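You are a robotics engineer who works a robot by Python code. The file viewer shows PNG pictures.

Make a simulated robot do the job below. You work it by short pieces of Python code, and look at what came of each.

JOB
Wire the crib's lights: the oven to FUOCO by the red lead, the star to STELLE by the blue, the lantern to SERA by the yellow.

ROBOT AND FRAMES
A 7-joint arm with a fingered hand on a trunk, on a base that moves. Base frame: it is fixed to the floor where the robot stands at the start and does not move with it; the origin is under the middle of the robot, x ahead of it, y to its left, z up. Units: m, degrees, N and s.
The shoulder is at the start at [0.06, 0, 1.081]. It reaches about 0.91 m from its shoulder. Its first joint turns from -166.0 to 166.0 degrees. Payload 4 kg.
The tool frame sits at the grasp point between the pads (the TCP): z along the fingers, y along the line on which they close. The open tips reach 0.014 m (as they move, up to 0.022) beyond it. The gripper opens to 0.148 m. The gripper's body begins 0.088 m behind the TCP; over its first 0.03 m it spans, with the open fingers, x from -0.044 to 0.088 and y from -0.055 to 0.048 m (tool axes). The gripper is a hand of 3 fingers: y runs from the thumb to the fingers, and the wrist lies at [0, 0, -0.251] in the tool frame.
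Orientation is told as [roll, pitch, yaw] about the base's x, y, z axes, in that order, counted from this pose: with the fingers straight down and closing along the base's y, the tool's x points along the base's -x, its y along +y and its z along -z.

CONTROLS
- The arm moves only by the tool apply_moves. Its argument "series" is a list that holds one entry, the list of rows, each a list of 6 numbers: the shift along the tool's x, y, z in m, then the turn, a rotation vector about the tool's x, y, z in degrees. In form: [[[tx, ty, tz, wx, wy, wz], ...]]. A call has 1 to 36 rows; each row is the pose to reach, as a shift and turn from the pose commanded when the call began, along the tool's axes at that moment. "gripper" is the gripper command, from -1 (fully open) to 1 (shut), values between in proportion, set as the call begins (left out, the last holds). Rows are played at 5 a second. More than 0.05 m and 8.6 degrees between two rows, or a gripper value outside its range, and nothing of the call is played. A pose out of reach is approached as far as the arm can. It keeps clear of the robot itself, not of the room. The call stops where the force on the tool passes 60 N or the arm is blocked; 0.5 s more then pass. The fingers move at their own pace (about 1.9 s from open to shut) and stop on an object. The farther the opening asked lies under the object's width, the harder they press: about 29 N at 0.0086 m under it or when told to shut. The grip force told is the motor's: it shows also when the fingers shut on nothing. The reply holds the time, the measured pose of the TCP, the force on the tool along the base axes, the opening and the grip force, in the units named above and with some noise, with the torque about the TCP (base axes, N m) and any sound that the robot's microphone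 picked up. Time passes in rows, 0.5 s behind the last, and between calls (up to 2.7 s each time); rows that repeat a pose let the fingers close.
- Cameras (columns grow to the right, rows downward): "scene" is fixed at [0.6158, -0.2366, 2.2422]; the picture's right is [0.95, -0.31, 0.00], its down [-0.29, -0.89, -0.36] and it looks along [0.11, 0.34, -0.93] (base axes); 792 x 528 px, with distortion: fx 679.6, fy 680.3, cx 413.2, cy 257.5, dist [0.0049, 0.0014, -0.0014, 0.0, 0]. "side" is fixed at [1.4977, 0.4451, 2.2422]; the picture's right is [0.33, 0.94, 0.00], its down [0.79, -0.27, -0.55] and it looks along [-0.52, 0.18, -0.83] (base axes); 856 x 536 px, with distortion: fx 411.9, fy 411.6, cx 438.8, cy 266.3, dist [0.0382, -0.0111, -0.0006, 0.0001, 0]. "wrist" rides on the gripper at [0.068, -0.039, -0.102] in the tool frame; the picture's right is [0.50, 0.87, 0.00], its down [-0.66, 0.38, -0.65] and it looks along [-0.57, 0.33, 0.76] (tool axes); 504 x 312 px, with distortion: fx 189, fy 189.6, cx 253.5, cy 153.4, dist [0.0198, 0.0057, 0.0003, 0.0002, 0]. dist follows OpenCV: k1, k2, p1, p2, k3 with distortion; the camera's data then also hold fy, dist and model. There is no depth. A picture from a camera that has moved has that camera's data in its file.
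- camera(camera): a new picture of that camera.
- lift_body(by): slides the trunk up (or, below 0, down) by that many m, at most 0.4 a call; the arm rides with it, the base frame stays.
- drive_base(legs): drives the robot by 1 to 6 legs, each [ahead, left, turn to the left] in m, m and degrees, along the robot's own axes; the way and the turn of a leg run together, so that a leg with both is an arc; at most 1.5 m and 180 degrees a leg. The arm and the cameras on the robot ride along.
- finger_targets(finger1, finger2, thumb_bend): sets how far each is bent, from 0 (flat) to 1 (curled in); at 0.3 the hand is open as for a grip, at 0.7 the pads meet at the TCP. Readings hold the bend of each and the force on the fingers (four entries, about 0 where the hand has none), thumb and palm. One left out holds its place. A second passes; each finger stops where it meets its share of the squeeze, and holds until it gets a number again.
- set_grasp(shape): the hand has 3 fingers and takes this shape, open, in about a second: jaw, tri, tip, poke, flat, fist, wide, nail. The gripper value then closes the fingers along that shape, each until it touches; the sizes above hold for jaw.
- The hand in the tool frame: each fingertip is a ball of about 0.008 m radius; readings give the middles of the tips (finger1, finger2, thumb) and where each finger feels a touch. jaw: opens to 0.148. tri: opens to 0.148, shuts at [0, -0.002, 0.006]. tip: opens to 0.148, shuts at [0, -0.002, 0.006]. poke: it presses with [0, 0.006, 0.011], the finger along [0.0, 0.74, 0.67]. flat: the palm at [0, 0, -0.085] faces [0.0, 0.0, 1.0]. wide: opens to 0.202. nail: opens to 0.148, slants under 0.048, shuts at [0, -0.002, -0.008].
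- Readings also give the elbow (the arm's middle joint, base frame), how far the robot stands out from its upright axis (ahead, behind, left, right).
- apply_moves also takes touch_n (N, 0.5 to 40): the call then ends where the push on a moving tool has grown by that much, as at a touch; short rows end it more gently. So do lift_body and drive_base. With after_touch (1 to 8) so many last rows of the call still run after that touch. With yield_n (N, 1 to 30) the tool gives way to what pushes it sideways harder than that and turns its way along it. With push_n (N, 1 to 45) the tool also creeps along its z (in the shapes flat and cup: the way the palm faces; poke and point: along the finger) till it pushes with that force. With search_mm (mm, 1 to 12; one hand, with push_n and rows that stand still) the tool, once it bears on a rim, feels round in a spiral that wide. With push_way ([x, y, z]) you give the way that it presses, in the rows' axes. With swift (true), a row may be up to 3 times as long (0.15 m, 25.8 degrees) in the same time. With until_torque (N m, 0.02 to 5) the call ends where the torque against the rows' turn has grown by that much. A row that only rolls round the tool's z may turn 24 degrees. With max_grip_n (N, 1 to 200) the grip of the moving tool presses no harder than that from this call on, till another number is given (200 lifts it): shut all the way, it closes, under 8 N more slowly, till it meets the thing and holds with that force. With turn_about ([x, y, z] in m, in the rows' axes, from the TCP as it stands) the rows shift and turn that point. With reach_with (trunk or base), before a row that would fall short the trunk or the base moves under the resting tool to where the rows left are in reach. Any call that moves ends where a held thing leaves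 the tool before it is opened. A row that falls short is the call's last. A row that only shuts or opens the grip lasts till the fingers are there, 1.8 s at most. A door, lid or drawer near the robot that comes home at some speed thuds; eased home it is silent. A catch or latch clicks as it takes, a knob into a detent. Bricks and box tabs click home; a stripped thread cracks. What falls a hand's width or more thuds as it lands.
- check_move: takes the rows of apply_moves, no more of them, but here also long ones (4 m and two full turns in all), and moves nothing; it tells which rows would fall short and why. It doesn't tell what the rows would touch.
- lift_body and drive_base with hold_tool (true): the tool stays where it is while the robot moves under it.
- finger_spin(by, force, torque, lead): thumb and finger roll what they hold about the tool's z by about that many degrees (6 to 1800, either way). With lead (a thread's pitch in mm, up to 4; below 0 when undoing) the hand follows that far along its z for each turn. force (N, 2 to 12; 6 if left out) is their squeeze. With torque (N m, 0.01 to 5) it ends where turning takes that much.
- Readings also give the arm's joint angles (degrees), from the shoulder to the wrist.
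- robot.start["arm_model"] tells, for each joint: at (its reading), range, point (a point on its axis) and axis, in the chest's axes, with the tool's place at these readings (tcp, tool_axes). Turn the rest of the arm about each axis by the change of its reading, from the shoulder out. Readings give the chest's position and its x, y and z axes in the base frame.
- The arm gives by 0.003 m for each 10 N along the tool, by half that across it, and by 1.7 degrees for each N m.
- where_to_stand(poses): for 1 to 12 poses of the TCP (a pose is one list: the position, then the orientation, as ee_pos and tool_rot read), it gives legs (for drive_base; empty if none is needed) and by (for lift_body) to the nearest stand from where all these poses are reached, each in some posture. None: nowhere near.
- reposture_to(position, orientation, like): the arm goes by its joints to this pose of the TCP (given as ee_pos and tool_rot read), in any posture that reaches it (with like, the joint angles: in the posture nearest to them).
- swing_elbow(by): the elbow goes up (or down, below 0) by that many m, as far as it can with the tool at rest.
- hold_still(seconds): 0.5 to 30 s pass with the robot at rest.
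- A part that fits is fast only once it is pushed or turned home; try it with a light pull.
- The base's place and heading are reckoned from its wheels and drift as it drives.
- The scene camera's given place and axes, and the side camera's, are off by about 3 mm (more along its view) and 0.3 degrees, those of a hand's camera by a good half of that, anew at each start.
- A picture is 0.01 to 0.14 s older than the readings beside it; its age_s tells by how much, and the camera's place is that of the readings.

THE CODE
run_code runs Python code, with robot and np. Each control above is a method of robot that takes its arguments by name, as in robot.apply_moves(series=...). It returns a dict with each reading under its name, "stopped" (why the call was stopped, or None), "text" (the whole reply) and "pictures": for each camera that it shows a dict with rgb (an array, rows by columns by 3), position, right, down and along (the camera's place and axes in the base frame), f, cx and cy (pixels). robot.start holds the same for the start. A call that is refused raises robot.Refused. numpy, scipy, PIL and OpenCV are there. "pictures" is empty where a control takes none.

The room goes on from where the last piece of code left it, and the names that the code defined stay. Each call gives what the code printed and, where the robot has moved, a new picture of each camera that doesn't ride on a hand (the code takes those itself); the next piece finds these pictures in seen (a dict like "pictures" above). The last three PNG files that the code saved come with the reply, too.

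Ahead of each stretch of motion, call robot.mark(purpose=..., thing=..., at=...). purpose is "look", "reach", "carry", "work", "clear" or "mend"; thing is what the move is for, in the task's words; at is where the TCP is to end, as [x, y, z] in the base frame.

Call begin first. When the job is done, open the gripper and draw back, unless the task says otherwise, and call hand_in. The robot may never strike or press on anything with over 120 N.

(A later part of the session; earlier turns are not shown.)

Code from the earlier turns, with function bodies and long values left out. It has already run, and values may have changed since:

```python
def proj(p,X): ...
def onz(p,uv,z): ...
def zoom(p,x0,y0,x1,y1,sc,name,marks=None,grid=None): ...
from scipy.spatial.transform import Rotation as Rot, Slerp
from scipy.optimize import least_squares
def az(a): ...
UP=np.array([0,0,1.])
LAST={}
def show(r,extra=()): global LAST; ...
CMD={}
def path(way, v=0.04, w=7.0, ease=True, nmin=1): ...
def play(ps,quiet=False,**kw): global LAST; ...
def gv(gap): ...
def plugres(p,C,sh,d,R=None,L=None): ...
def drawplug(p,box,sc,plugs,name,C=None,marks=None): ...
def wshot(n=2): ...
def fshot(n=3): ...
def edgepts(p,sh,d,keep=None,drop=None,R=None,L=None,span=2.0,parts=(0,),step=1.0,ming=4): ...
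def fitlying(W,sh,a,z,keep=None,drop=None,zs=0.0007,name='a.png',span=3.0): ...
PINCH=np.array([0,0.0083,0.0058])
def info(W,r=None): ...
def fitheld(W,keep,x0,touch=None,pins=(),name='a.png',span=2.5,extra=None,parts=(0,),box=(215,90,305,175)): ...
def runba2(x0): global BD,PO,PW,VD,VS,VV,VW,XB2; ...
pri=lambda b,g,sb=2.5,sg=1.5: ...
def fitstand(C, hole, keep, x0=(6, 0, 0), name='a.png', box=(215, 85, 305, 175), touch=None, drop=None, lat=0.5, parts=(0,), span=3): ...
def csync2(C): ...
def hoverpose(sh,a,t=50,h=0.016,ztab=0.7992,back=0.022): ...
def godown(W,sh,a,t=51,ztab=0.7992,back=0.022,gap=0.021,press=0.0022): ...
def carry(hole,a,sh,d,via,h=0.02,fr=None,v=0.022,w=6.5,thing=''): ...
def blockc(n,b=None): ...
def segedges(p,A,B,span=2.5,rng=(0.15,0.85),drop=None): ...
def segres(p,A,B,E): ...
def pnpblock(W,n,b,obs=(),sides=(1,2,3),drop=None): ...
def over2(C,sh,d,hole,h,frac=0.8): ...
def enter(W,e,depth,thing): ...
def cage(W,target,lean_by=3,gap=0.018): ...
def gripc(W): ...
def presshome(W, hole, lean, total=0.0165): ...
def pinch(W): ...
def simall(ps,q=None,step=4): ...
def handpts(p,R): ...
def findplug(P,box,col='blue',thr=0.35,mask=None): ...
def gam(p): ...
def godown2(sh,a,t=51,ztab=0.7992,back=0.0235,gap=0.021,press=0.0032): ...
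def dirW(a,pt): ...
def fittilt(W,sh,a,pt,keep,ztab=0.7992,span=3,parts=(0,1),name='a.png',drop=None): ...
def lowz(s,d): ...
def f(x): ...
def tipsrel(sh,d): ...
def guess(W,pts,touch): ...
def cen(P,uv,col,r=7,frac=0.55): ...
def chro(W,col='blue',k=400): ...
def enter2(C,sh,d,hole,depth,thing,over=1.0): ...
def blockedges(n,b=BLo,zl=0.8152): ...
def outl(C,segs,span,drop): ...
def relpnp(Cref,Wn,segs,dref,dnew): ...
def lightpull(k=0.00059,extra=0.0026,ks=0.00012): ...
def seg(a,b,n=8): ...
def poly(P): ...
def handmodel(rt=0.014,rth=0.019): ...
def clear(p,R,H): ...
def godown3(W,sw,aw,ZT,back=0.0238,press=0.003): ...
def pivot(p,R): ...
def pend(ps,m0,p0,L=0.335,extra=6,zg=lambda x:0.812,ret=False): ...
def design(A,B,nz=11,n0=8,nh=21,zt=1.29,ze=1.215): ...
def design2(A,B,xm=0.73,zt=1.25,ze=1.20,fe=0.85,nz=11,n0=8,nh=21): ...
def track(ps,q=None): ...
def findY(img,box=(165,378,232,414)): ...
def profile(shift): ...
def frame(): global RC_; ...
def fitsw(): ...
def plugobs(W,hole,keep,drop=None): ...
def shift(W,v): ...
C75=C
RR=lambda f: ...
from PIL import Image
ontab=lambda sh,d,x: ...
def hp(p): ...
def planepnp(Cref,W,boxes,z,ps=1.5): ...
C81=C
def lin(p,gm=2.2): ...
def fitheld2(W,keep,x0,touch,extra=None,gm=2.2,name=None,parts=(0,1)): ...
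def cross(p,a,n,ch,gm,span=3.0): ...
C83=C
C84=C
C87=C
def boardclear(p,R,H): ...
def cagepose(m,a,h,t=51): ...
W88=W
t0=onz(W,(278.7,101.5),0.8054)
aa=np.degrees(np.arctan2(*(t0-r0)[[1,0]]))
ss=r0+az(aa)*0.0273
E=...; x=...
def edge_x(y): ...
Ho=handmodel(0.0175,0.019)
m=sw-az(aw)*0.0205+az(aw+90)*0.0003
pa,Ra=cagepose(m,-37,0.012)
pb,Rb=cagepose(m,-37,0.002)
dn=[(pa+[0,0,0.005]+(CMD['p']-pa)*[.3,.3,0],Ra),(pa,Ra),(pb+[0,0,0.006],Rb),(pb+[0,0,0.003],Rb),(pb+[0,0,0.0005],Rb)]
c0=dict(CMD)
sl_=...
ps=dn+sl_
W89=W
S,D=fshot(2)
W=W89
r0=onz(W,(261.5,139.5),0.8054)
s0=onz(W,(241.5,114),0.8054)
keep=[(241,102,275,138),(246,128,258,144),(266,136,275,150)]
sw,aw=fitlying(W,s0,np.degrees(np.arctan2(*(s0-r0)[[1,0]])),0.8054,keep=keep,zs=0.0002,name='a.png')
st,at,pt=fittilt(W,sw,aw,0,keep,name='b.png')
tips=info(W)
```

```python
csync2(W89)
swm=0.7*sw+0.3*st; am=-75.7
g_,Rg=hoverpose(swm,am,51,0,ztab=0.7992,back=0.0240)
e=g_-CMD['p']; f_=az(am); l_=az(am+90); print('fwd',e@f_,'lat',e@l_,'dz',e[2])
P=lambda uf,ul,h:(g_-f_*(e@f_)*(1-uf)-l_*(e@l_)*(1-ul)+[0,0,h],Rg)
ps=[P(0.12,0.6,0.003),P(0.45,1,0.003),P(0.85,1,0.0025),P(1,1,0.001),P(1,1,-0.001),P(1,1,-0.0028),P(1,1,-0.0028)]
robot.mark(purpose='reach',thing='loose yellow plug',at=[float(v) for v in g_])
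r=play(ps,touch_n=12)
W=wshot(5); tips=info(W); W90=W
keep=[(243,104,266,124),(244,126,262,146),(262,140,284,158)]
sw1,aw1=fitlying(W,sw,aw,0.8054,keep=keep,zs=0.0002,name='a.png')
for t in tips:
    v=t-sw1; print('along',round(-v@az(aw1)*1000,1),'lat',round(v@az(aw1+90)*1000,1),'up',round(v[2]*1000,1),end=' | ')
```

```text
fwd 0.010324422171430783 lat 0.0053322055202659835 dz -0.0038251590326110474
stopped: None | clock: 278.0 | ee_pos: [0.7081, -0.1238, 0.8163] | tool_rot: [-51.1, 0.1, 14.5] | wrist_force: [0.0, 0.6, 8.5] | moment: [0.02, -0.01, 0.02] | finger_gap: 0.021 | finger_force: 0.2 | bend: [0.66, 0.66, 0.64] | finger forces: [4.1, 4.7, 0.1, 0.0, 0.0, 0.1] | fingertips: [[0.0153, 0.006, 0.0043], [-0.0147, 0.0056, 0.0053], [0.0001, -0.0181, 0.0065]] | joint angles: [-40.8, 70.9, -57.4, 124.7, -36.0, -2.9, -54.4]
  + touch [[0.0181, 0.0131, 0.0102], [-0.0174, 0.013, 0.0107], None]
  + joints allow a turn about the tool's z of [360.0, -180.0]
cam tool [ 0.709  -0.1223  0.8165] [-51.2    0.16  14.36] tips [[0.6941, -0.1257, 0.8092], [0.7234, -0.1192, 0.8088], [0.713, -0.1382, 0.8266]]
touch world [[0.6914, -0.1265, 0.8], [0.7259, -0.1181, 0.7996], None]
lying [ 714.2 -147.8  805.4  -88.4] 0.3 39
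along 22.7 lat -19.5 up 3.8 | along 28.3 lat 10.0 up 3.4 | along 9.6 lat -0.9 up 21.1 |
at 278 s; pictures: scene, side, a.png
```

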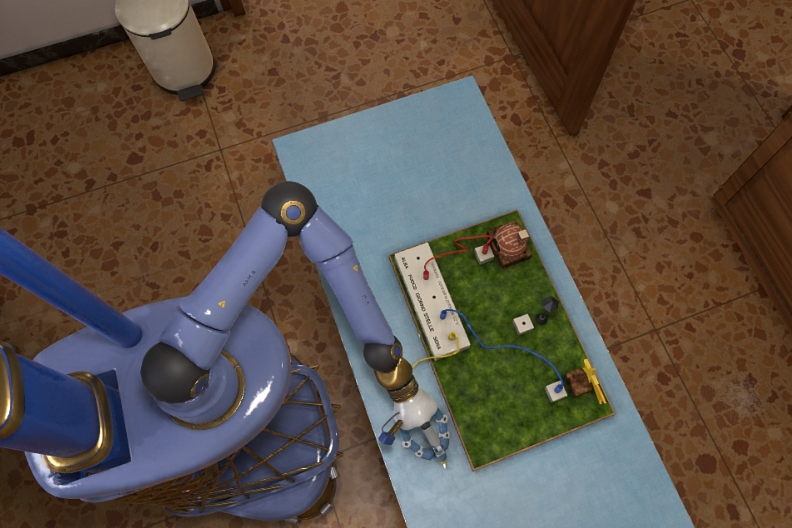

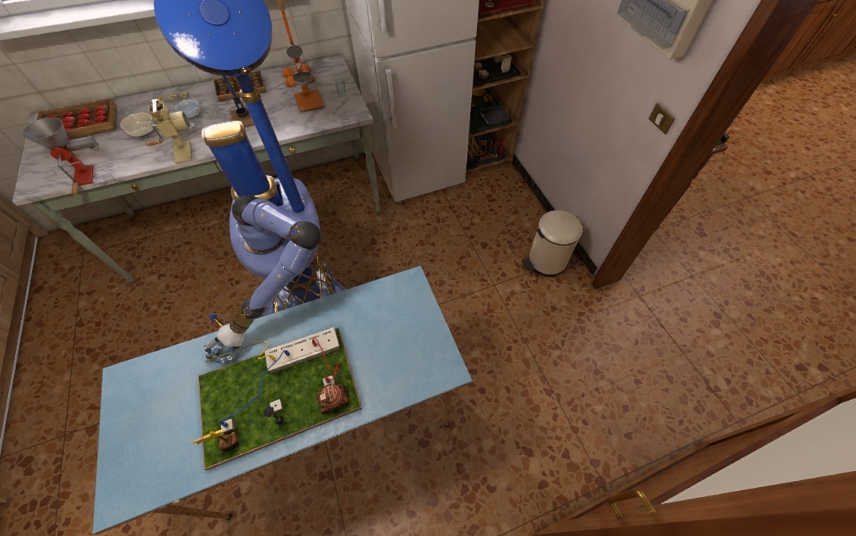

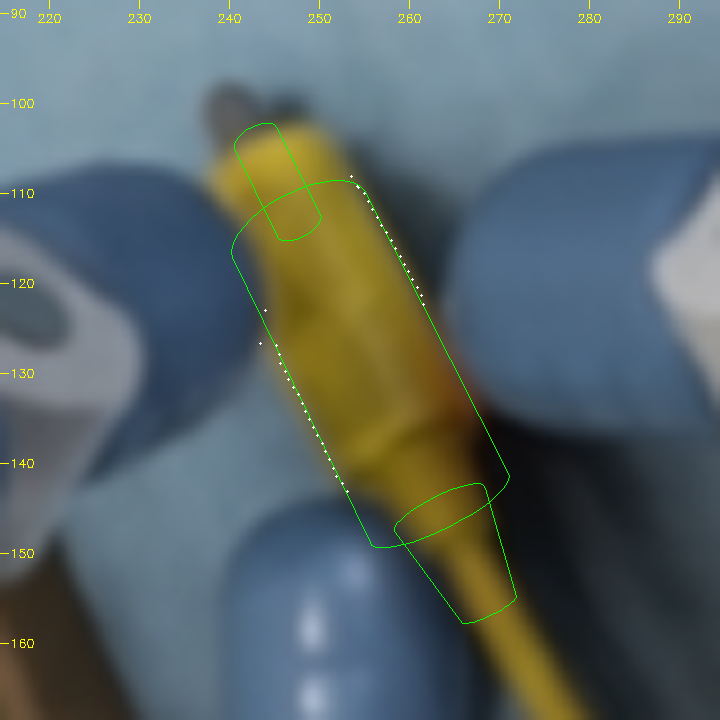

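```python
W=W90
r0=onz(W,(259.5,139.5),0.8054); s0=onz(W,(244.5,109),0.8054); print(r0,s0,np.linalg.norm(r0-s0),np.degrees(np.arctan2(*(s0-r0)[[1,0]])))
keep=[(244,98,262,124),(236,103,242,111),(244,126,256,146),(254,142,270,152)]
sw,aw=fitlying(W,s0,np.degrees(np.arctan2(*(s0-r0)[[1,0]])),0.8054,keep=keep,zs=0.0002,name='a.png')
st,at,pt=fittilt(W,sw,aw,0,keep,name='b.png')
tips=info(W)
for s_,d_ in [(sw,az(aw)),(st,dirW(at,pt))]:
    for t in tips:
        v=t-s_; l=np.cross(UP,d_); l/=np.linalg.norm(l); n=np.cross(d_,l); print('along',round(-v@d_*1000,1),'lat',round(v@l*1000,1),'up',round(v@n*1000,1),end=' | ')
    print()
S,D=fshot(3)
a_=zoom(gam(W90),200,70,340,260,5,None,grid=10); b_=zoom(gam(W89),200,70,340,260,5,None,grid=10); Image.fromarray(np.hstack([b_,a_])).save('c.png')
print(onz(S,(444.5,467.5),0.8055))
```

```text
[ 0.71444153 -0.12569346  0.8054    ] [ 0.71512823 -0.15265932  0.8054    ] 0.026974601361661976 -88.54124252455848
lying [ 714.6 -152.9  805.4  -87.5] 0.39 54
tilted [ 714.1 -152.   806.   -83.8    4.6] sd [0.8 0.9 1.1 2.7 3.3] cost 5.04 74
cam tool [ 0.709  -0.1223  0.8165] [-51.2    0.16  14.36] tips [[0.6941, -0.1257, 0.8092], [0.7234, -0.1192, 0.8088], [0.713, -0.1382, 0.8266]]
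touch world [[0.6914, -0.1265, 0.8], [0.7259, -0.1181, 0.7996], None]
along 28.1 lat -19.3 up 3.8 | along 33.3 lat 10.3 up 3.4 | along 14.8 lat -0.9 up 21.1 | 
along 28.5 lat -17.1 up 0.9 | along 31.7 lat 12.8 up 0.3 | along 15.4 lat 0.4 up 19.4 | 
[ 0.71366188 -0.16169011  0.8055    ]
at 278 s; pictures: a.png, b.png, c.png
```

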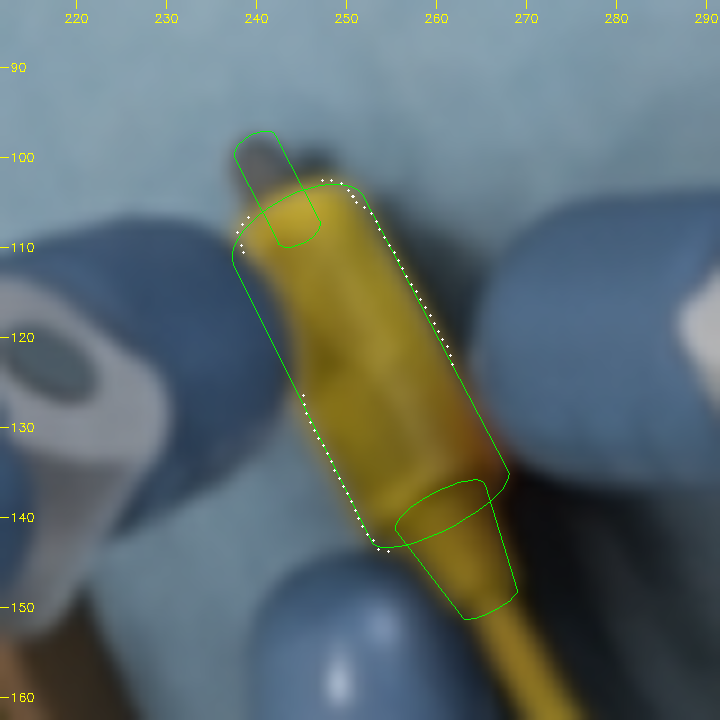

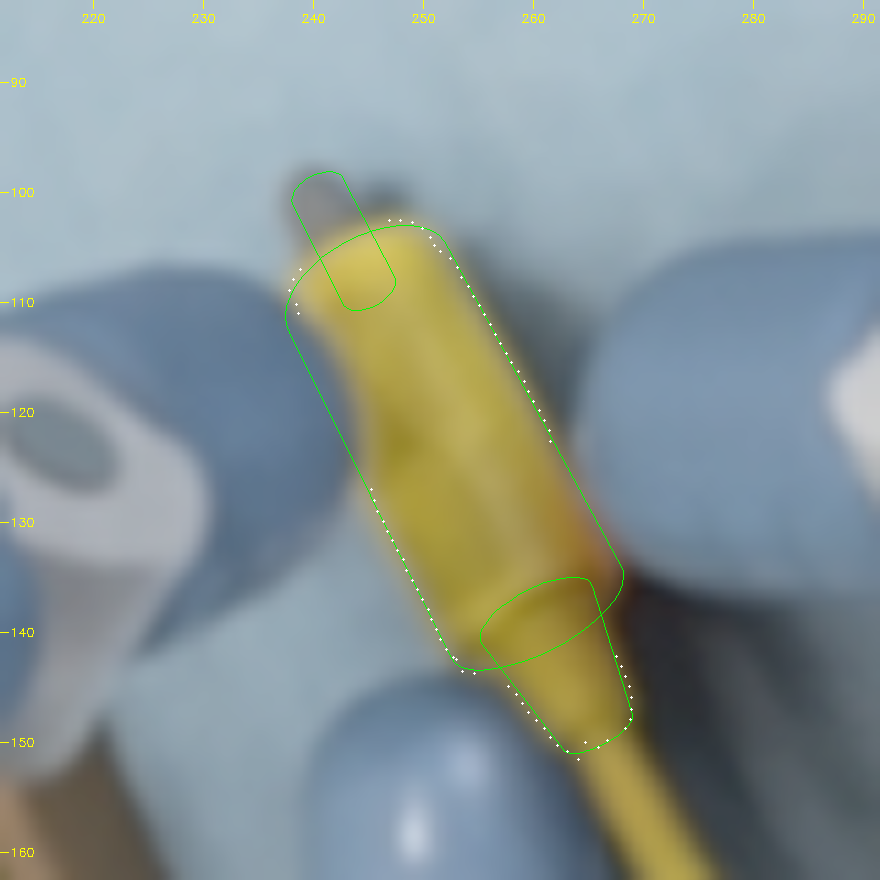

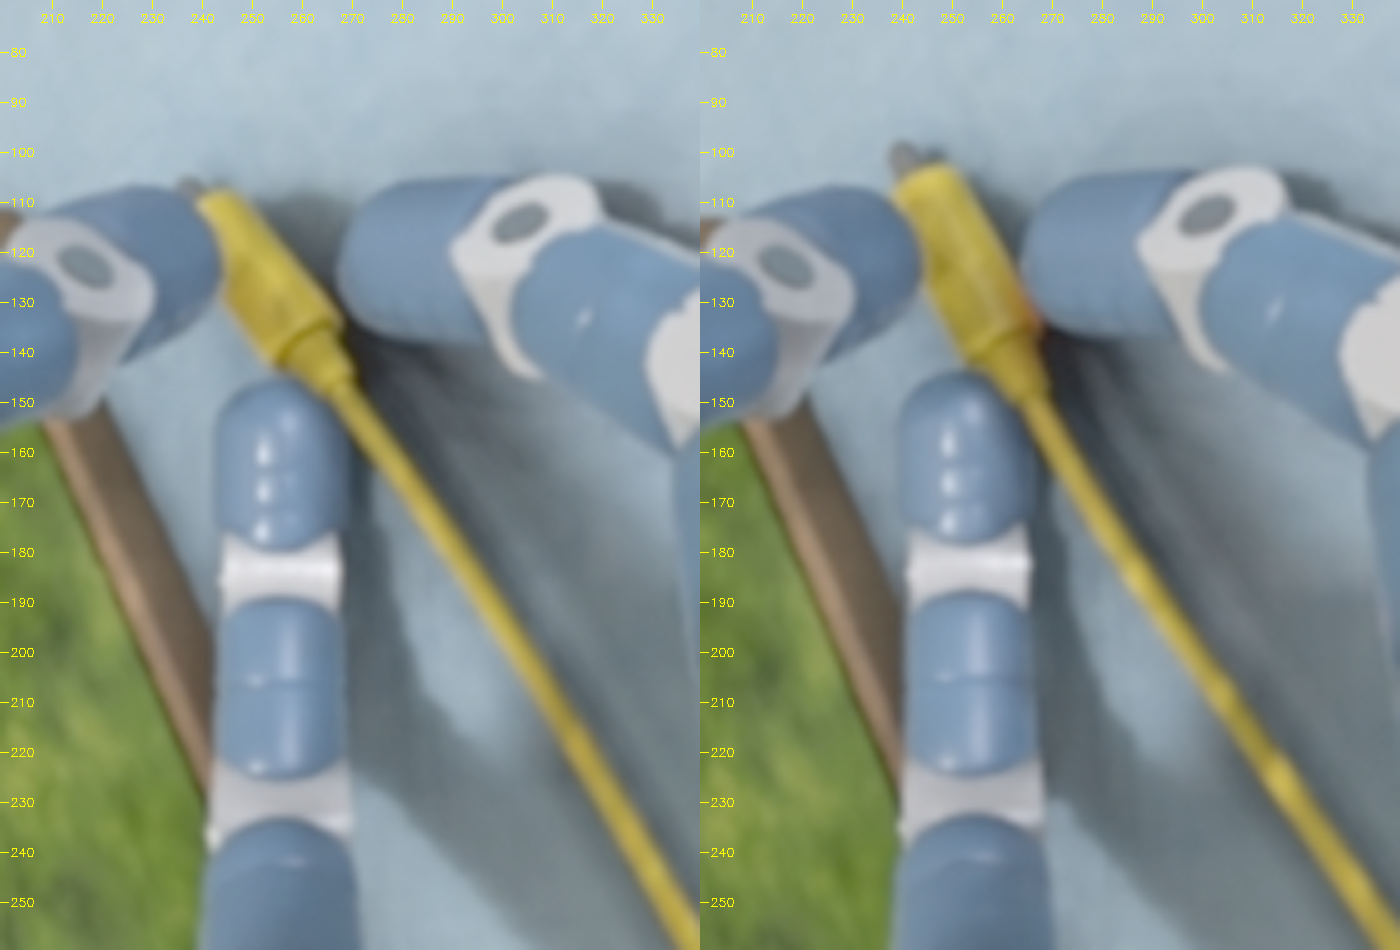

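```python
fr=[robot.camera(camera='wrist')['pictures']['wrist'] for _ in range(8)]
print(fr[0].keys())
for p in fr+[W90]:
    print(p.get('age_s'),[cross(p,a,n,(1,0,-1),1) for a,n in [((247,102.5),(-.3,-.95)),((256,112),(.88,-.47)),((248,132),(-.88,.47))]])
S,D=fshot(4); S90=S
zoom(gam(S),390,330,490,480,7,'b.png',grid=10)
zoom(gam(W90),235,95,285,160,14,'a.png',grid=10)
zoom(gam(D),190,320,300,385,9,'c.png',grid=10)
```

```text
dict_keys(['position', 'right', 'down', 'along', 'f', 'cx', 'cy', 'fy', 'dist', 'model', 'age_s', 'rgb'])
0.027 [-0.15, -0.2, 0.75]
0.027 [-0.15, -0.15, 0.8]
0.027 [-0.15, -0.2, 0.75]
0.027 [-0.15, -0.2, 0.8]
0.027 [-0.1, -0.2, 0.75]
0.027 [-0.1, -0.2, 0.8]
0.027 [-0.15, -0.2, 0.8]
0.027 [-0.15, -0.25, 0.75]
0.027 [-0.1, -0.2, 0.75]
at 278 s; pictures: b.png, a.png, c.png
```

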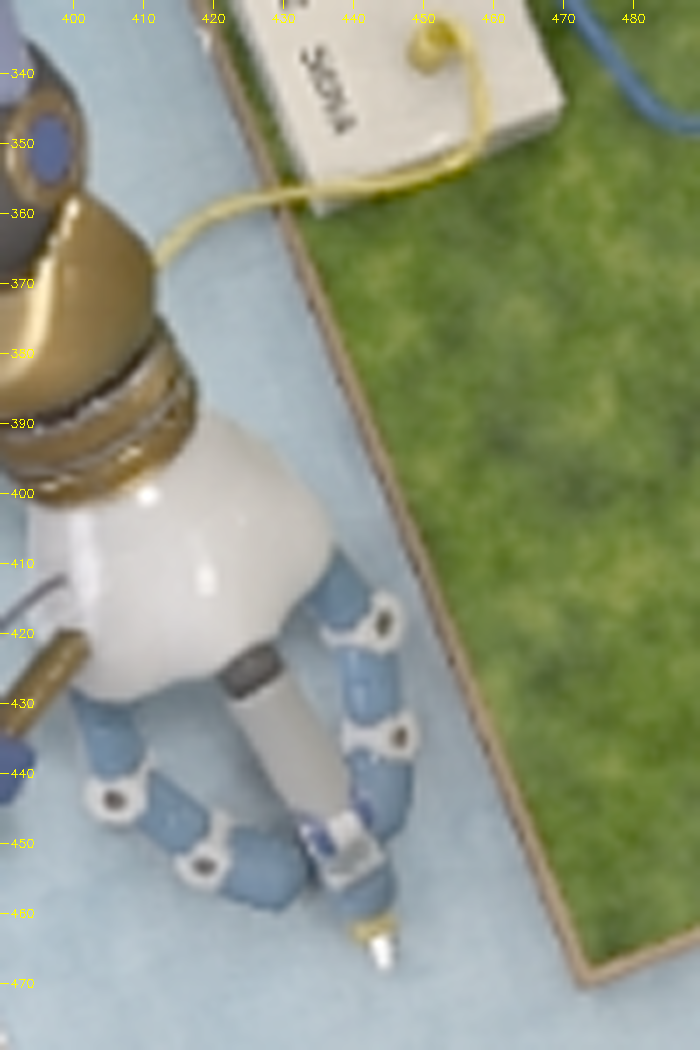

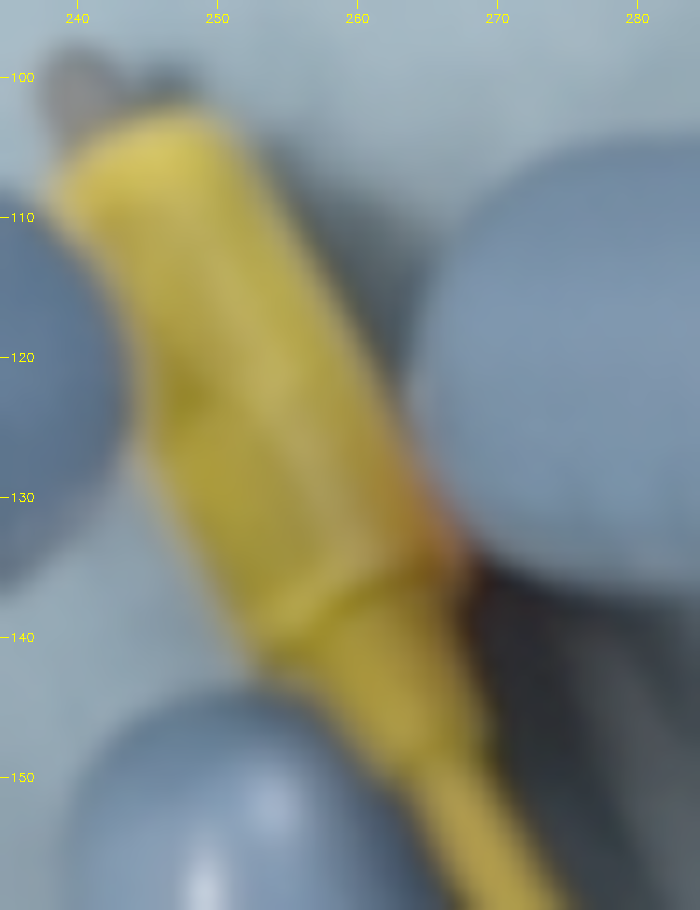

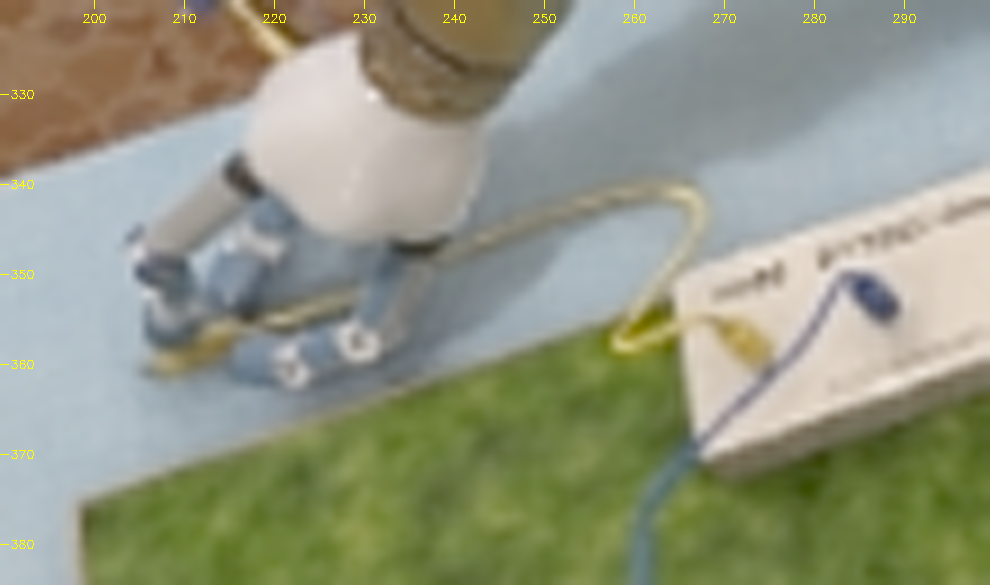

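```python
csync2(W90); swm=0.6*sw+0.4*st; am=-86.0
mt=np.mean(LAST['fingertips'][:2],0); mnow=W90['tp']+W90['tR']@PINCH
m=swm-az(am)*0.0230+az(am+90)*0.0005
gq,Rq=cagepose(m,-78.5,0.0035); e=gq-CMD['p']; f_=az(am); l_=az(am+90); print('fwd',e@f_,'lat',e@l_,'dz',e[2])
Hw=handmodel(0.0195,0.021); Hw={k:(v[0],0.0108) if k in('f1','f2') else v for k,v in Hw.items()}
Rm=Slerp([0,1],Rot.from_matrix([CMD['R'],Rq]))([0.1,0.4,0.8,1]).as_matrix(); p0=CMD['p'].copy()
ps=[(p0+f_*(e@f_)*uf+l_*(e@l_)*ul+UP*e[2]*uz,R) for (uf,ul,uz),R in zip([(-0.05,0.5,1),(0.1,1,1),(0.6,1,1),(1,1,1)],Rm)]
print([boardclear(p,R,Hw)['f2'] for p,R in ps],'now',boardclear(p0,CMD['R'],{k:(v[0],0.0108) for k,v in handmodel(0.016,0.019).items()})['f2'])
```

```text
fwd 0.008282181393637011 lat 0.0038617844263013137 dz 0.00426855854137842
[10.1, 7.5, 6.6, 6.1] now 12.2
at 278 s; pictures: none, as the robot has not moved
```

```python
robot.mark(purpose='reach',thing='loose yellow plug',at=[float(v) for v in gq-[0,0,0.004]])
r=play(ps,gripper=gv(0.027))
W=wshot(5); tips=info(W); W91=W
keep=[(241,100,272,134),(244,128,260,152),(262,142,284,160)]
sw,aw=fitlying(W,sw,aw,0.8054,keep=keep,zs=0.0002,name='a.png')
st,at,pt=fittilt(W,sw,aw,0,keep,name='b.png')
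for s_,d_ in [(sw,az(aw)),(st,dirW(at,pt))]:
    for t in tips:
        v=t-s_; l=np.cross(UP,d_); l/=np.linalg.norm(l); n=np.cross(d_,l); print('along',round(-v@d_*1000,1),'lat',round(v@l*1000,1),'up',round(v@n*1000,1),end=' | ')
    print()
```

```text
stopped: None | clock: 279.3 | ee_pos: [0.7111, -0.1307, 0.8225] | tool_rot: [-50.7, -0.2, 11.6] | wrist_force: [-1.7, 3.1, 10.0] | moment: [0.07, 0.05, -0.02] | finger_gap: 0.0292 | finger_force: 0.0 | bend: [0.62, 0.62, 0.63] | finger forces: [5.3, 4.3, 0.0, 0.1, 0.0, 0.0] | fingertips: [[0.0181, 0.0133, 0.0054], [-0.0203, 0.0128, 0.0058], [-0.0005, -0.0212, 0.0057]] | joint angles: [-37.5, 67.7, -55.5, 122.3, -36.8, 1.6, -55.0]
  + touch [[0.0227, 0.0207, 0.0105], [-0.0212, 0.0193, 0.012], None]
  + joints allow a turn about the tool's z of [340.0, -240.0]
cam tool [ 0.7133 -0.1302  0.8222] [-50.9   -0.14  11.64] tips [[0.6947, -0.1297, 0.8084], [0.7325, -0.1226, 0.8087], [0.7173, -0.1475, 0.8351]]
touch world [[0.6901, -0.13, 0.7995], [0.7335, -0.1231, 0.7997], None]
lying [ 716.  -154.   805.5  -87.5] 0.25 63
tilted [ 714.7 -152.5  807.3  -85.     3.3] sd [0.7 0.8 1.  3.5 5.1] cost 4.47 87
along 25.1 lat -20.2 up 3.0 | along 30.6 lat 17.8 up 3.2 | along 6.4 lat 1.6 up 29.6 | 
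along 24.4 lat -17.9 up -0.3 | along 28.3 lat 20.3 up -0.3 | along 6.3 lat 3.1 up 27.4 |
at 279 s; pictures: scene, side, a.png, b.png
```

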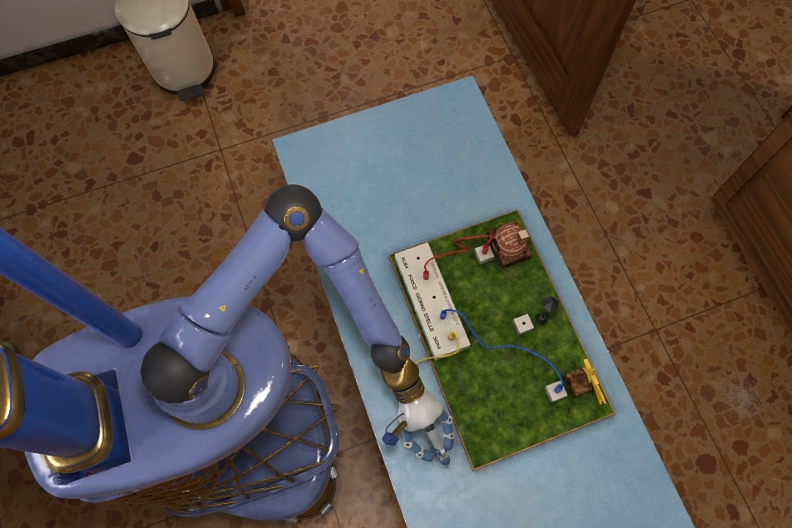

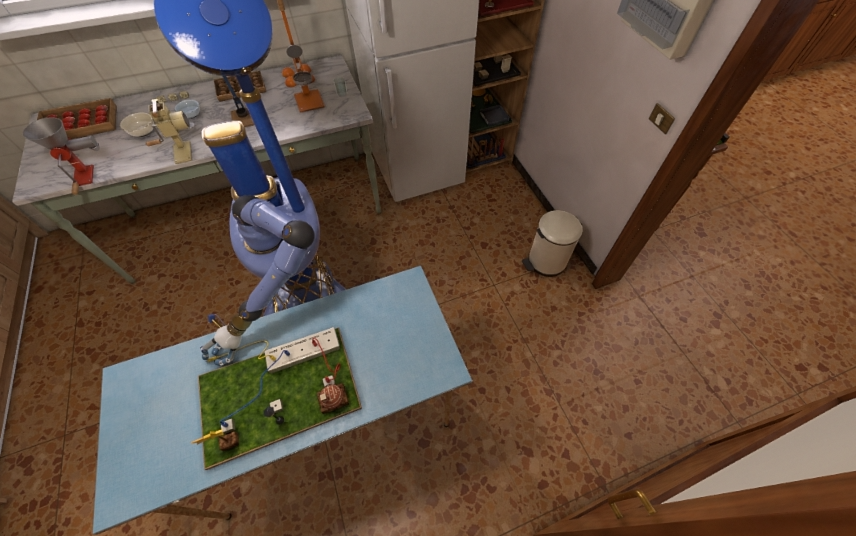

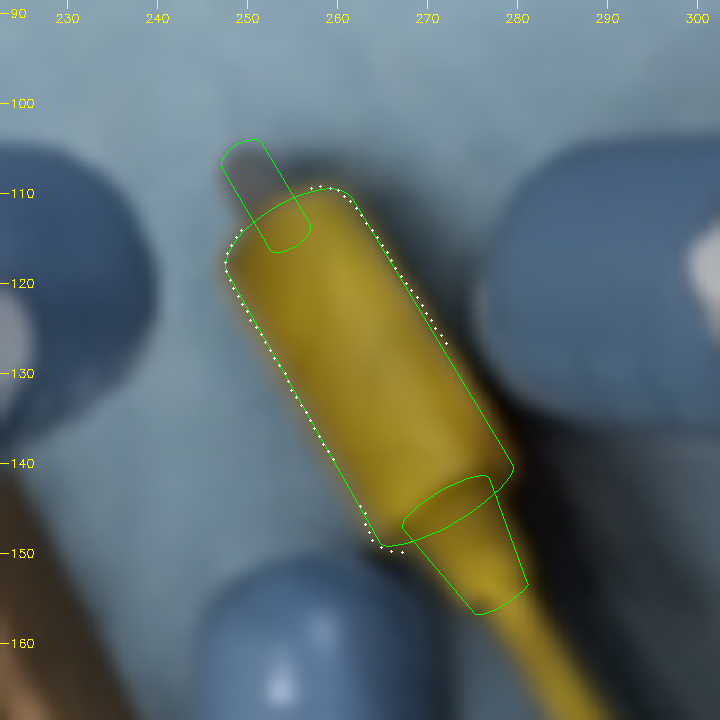

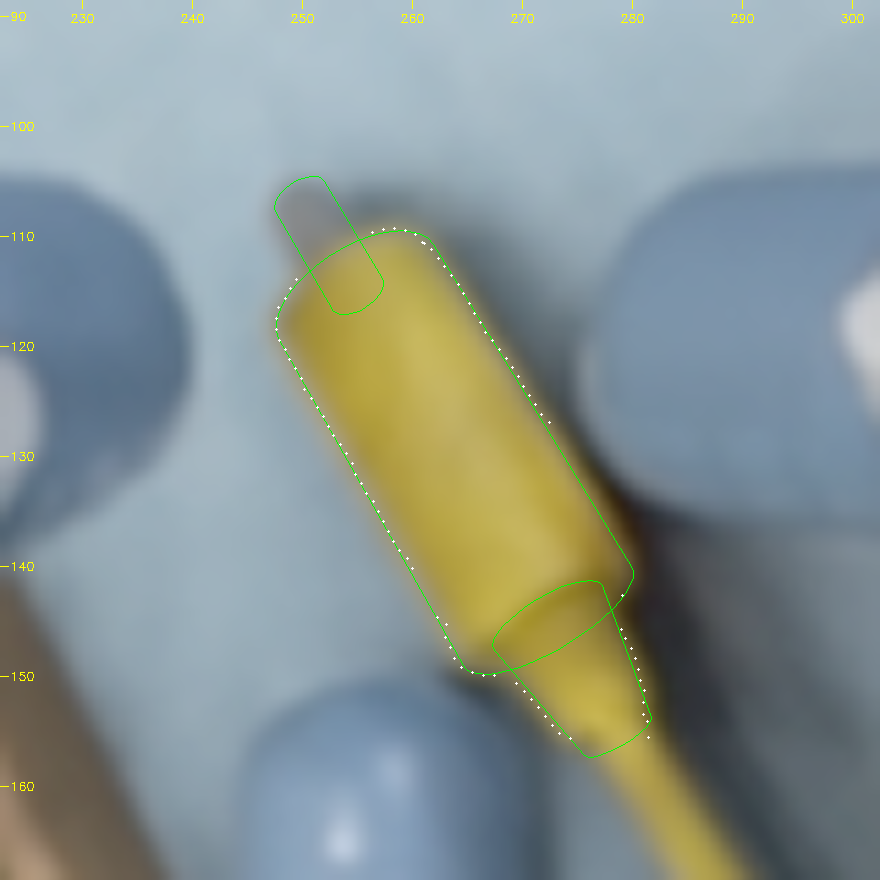

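```python
r=robot.finger_targets(finger1=0.668,finger2=0.668); show(r)
W=wshot(5); tips=info(W); W92=W
keep=[(241,100,264,122),(244,122,260,152),(262,142,284,160)]
sw,aw=fitlying(W,sw,aw,0.8054,keep=keep,zs=0.0002,name='a.png')
st,at,pt=fittilt(W,sw,aw,0,keep,name='b.png')
for s_,d_ in [(sw,az(aw)),(st,dirW(at,pt))]:
    for t in list(tips[:2])+[W['tp']]:
        v=t-s_; l=np.cross(UP,d_); l/=np.linalg.norm(l); n=np.cross(d_,l); print('along',round(-v@d_*1000,1),'lat',round(v@l*1000,1),'up',round(v@n*1000,1),end=' | ')
    print()
```

```text
stopped: None | clock: 280.6 | ee_pos: [0.7128, -0.1327, 0.8187] | tool_rot: [-50.8, -0.1, 11.7] | wrist_force: [-0.5, -0.1, 0.1] | moment: [-0.01, 0.03, 0.02] | finger_gap: 0.012 | finger_force: 3.4 | bend: [0.66, 0.66, 0.63] | finger forces: [2.8, 2.8, 0.0, 0.0, 0.1, 0.1] | fingertips: [[0.0126, 0.0039, 0.0088], [-0.0128, 0.0038, 0.0088], [-0.0005, -0.0212, 0.0057]] | joint angles: [-37.5, 68.5, -55.5, 122.1, -36.6, 1.2, -54.7]
  + mean force [-0.17, 0.54, 1.85]
  + touch [[0.0075, 0.0033, 0.0107], [-0.0061, 0.0048, 0.0092], None]
cam tool [ 0.7144 -0.1308  0.8193] [-50.82  -0.09  11.76] tips [[0.703, -0.1377, 0.8107], [0.7279, -0.1326, 0.8108], [0.7185, -0.1482, 0.8321]]
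touch world [[0.7084, -0.1384, 0.8099], [0.7213, -0.1336, 0.8097], None]
lying [ 718.6 -158.1  805.4  -85.6] 0.26 55
tilted [ 717.8 -157.2  806.4  -83.4    2.5] sd [1.1 1.2 1.4 3.4 4.8] cost 7.18 77
along 21.6 lat -13.9 up 5.3 | along 24.8 lat 11.3 up 5.4 | along 27.5 lat -2.0 up 13.9 | 
along 21.3 lat -12.5 up 3.4 | along 23.5 lat 12.8 up 3.4 | along 27.1 lat -0.3 up 11.8 |
at 281 s; pictures: scene, side, a.png, b.png
```

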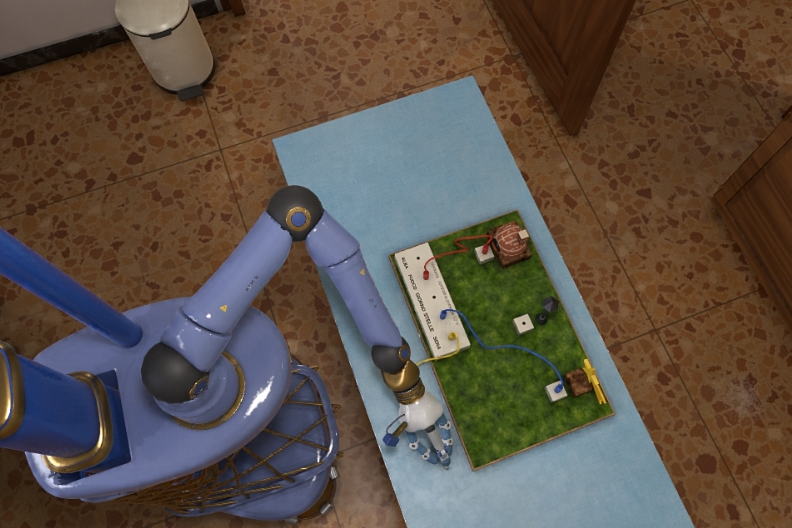

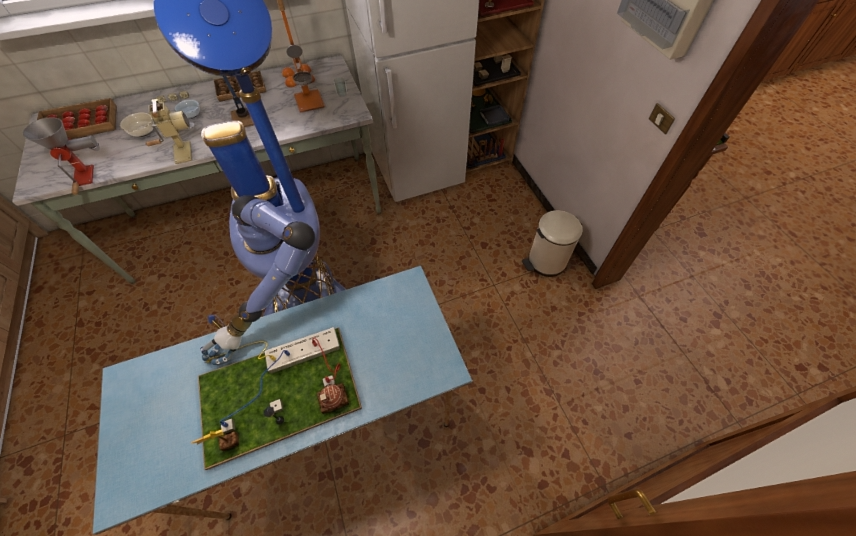

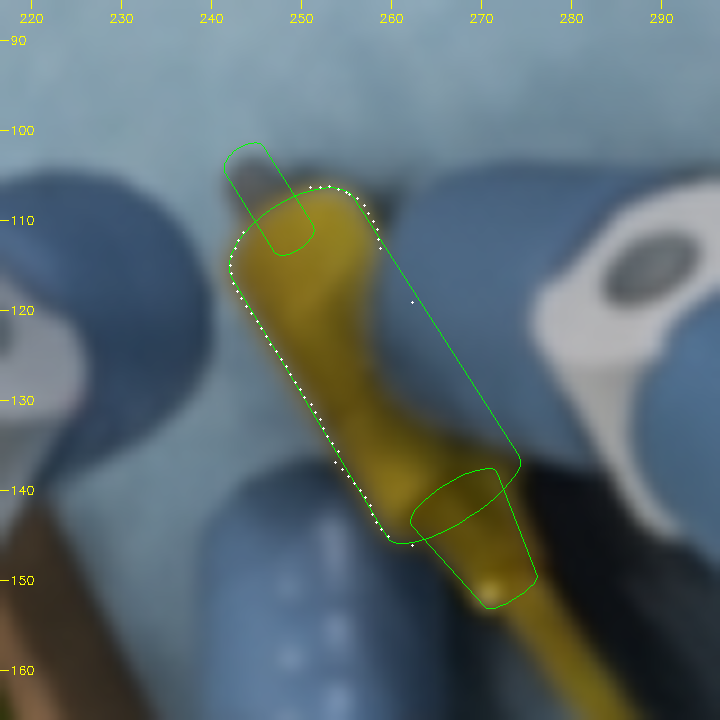

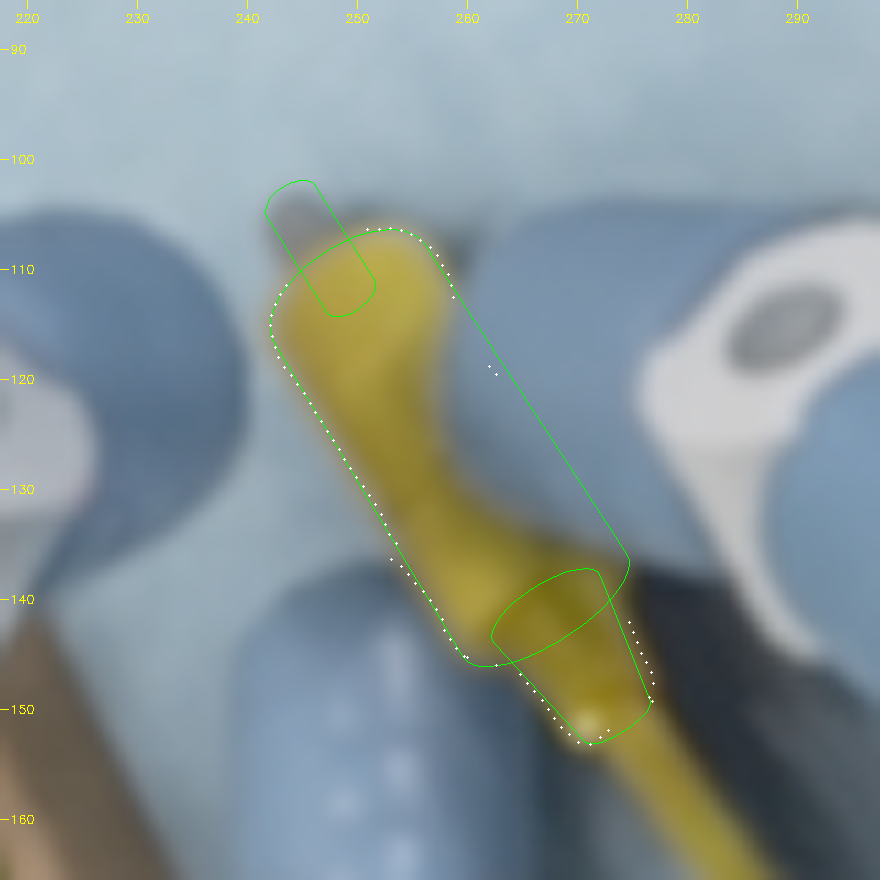

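```python
r=robot.finger_targets(finger1=0.71,finger2=0.71); show(r)
W=wshot(5); tips=info(W); W93=W
tc=np.array(LAST['touch'][:2]); tp_=np.array(LAST['fingertips'][:2]); print('sep',(tp_[0,0]-tp_[1,0])*1000,'touch-tip',((tc-tp_)*1000).round(1))
s_t=W['tR'].T@(st-W['tp'])
keep=[(238,100,258,116),(238,116,260,152),(262,142,284,160)]
sh,d,x=fitheld(W,keep,np.r_[s_t*1000,36,3],LAST['touch'],extra=pri(36,3,5,4),parts=(0,1)); tipsrel(sh,d); print('shoulder',W['tp']+W['tR']@sh)
zoom(gam(W),200,80,320,180,9,'b.png',grid=10)
```

```text
stopped: None | clock: 281.5 | ee_pos: [0.7128, -0.1327, 0.8187] | tool_rot: [-50.8, -0.1, 11.7] | wrist_force: [0.3, 0.1, -0.1] | moment: [0.01, 0.02, 0.01] | finger_gap: 0.013 | finger_force: 4.4 | bend: [0.67, 0.67, 0.63] | finger forces: [4.7, 4.7, 0.0, 0.0, 0.0, 0.0] | fingertips: [[0.0121, 0.0062, 0.0069], [-0.0119, 0.0051, 0.0063], [-0.0005, -0.0212, 0.0057]] | joint angles: [-37.5, 68.5, -55.5, 122.1, -36.6, 1.2, -54.7]
  + mean force [0.1, 0.03, 0.16]
  + touch [[0.0059, 0.0071, 0.0082], [-0.0055, 0.007, 0.0078], None]
cam tool [ 0.7144 -0.1308  0.8193] [-50.82  -0.1   11.76] tips [[0.7029, -0.1347, 0.8101], [0.7265, -0.13, 0.8114], [0.7185, -0.1482, 0.8321]]
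touch world [[0.7091, -0.1339, 0.8086], [0.7202, -0.1313, 0.8089], None]
sep 24.0 touch-tip [[-6.2  0.9  1.3]
 [ 6.4  1.9  1.5]]
held [ 2.5 -5.3 26.2 35.6  3.9] sd [0.5 0.3 0.8 1.8 1.2] cost 6.9 n 68 touch from shoulder [21.6, 22.6] pin tip [  3.1 -10.5  33.5]
along 21.7 n -1.9 | along 23.2 n -3.1 | along 7.6 n -24.8 | 
shoulder [ 0.71688906 -0.15451887  0.80683068]
at 282 s; pictures: scene, side, a.png, b.png
```

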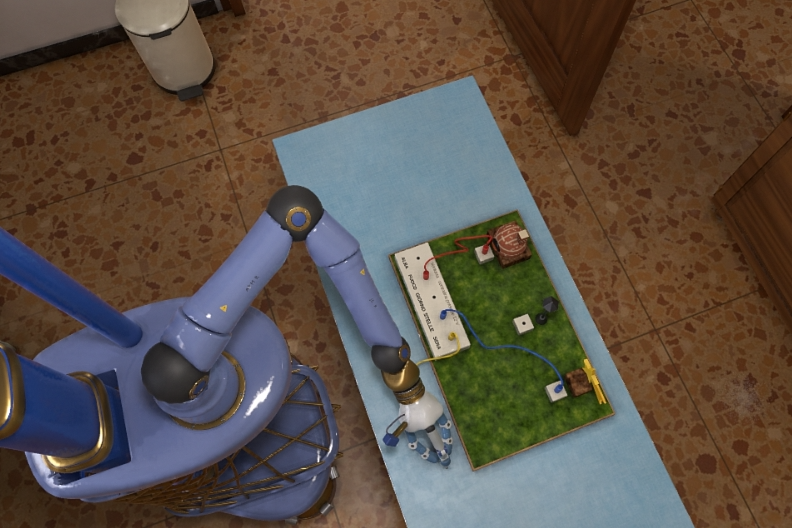

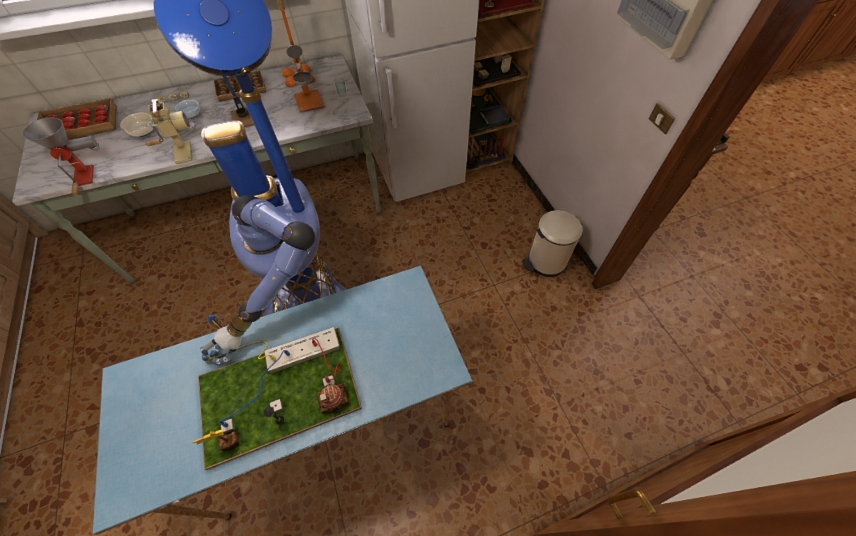

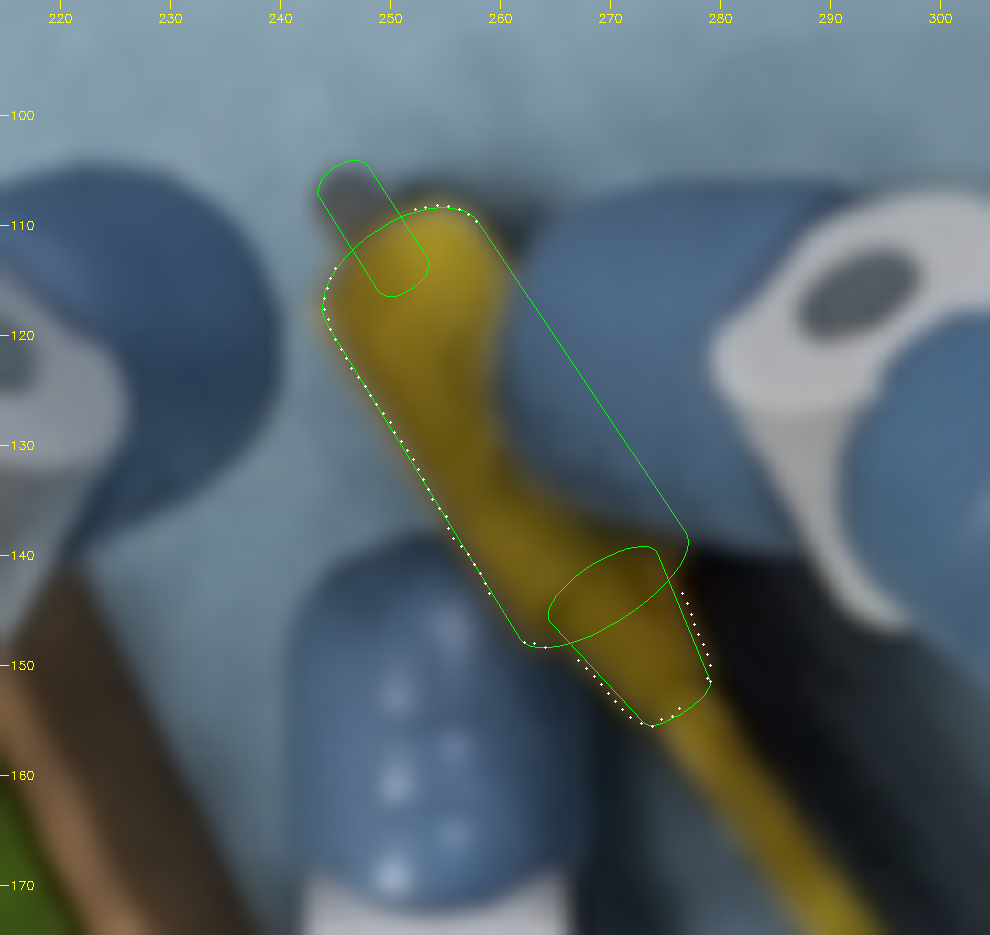

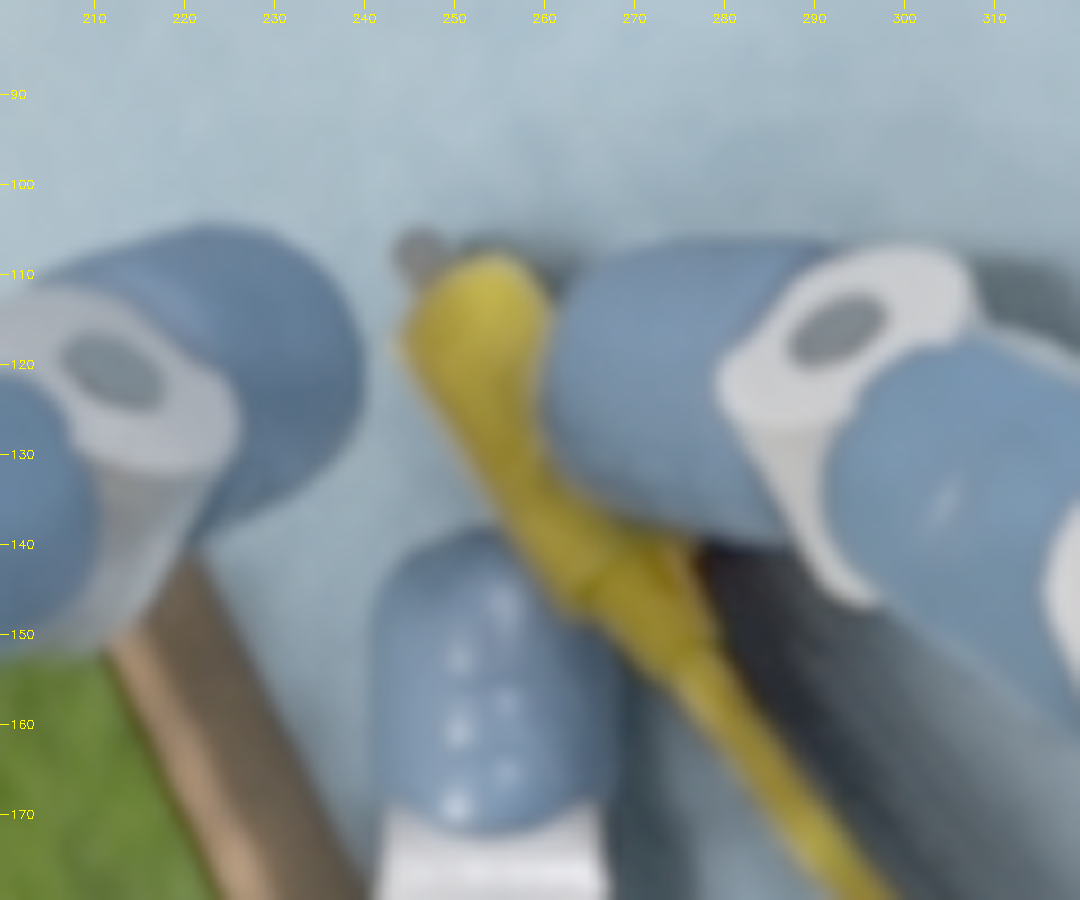

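```python
r=robot.finger_targets(finger1=0.80,finger2=0.80); show(r)
W=wshot(5); tips=info(W); W94=W
tc=np.array(LAST['touch'][:2]); tp_=np.array(LAST['fingertips'][:2]); print('sep',(tp_[0,0]-tp_[1,0])*1000,'touch-tip',((tc-tp_)*1000).round(1))
keep=[(238,100,256,116),(238,116,260,152),(262,142,284,160)]
sh,d,x=fitheld(W,keep,np.r_[2,-7,24,33,3],LAST['touch'],extra=pri(33,3,6,4),parts=(0,1),span=3.5); tipsrel(sh,d); print('shoulder',W['tp']+W['tR']@sh)
zoom(gam(W),200,80,320,180,9,'b.png',grid=10)
```

```text
stopped: None | clock: 282.4 | ee_pos: [0.7128, -0.1327, 0.8186] | tool_rot: [-50.8, -0.1, 11.7] | wrist_force: [0.5, -0.4, -0.2] | moment: [0.01, 0.05, 0.0] | finger_gap: 0.0092 | finger_force: 7.5 | bend: [0.69, 0.68, 0.63] | finger forces: [7.7, 7.7, 0.0, 0.0, 0.0, 0.0] | fingertips: [[0.011, 0.0006, 0.0045], [-0.0115, 0.0021, 0.0054], [-0.0005, -0.0212, 0.0057]] | joint angles: [-37.5, 68.5, -55.5, 122.1, -36.6, 1.2, -54.7]
  + mean force [-0.03, 0.08, 0.1]
  + touch [[0.0061, 0.0021, 0.0067], [-0.0063, 0.0027, 0.0069], None]
cam tool [ 0.7144 -0.1308  0.8193] [-50.81  -0.1   11.75] tips [[0.7043, -0.1361, 0.8159], [0.7263, -0.1313, 0.8142], [0.7185, -0.1482, 0.8321]]
touch world [[0.7093, -0.1359, 0.8134], [0.7214, -0.1331, 0.8128], None]
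sep 22.5 touch-tip [[-4.9  1.5  2.2]
 [ 5.2  0.6  1.5]]
held [ 1.3 -9.3 23.9 38.3  1.8] sd [0.5 0.4 0.8 2.2 1.4] cost 7.8 n 72 touch from shoulder [20.4, 21.0] pin tip [  1.6 -14.9  31. ]
along 21.1 n -4.2 | along 22.0 n -2.5 | along 7.0 n -20.6 | 
shoulder [ 0.7181658  -0.15498665  0.81139042]
at 282 s; pictures: scene, side, a.png, b.png
```

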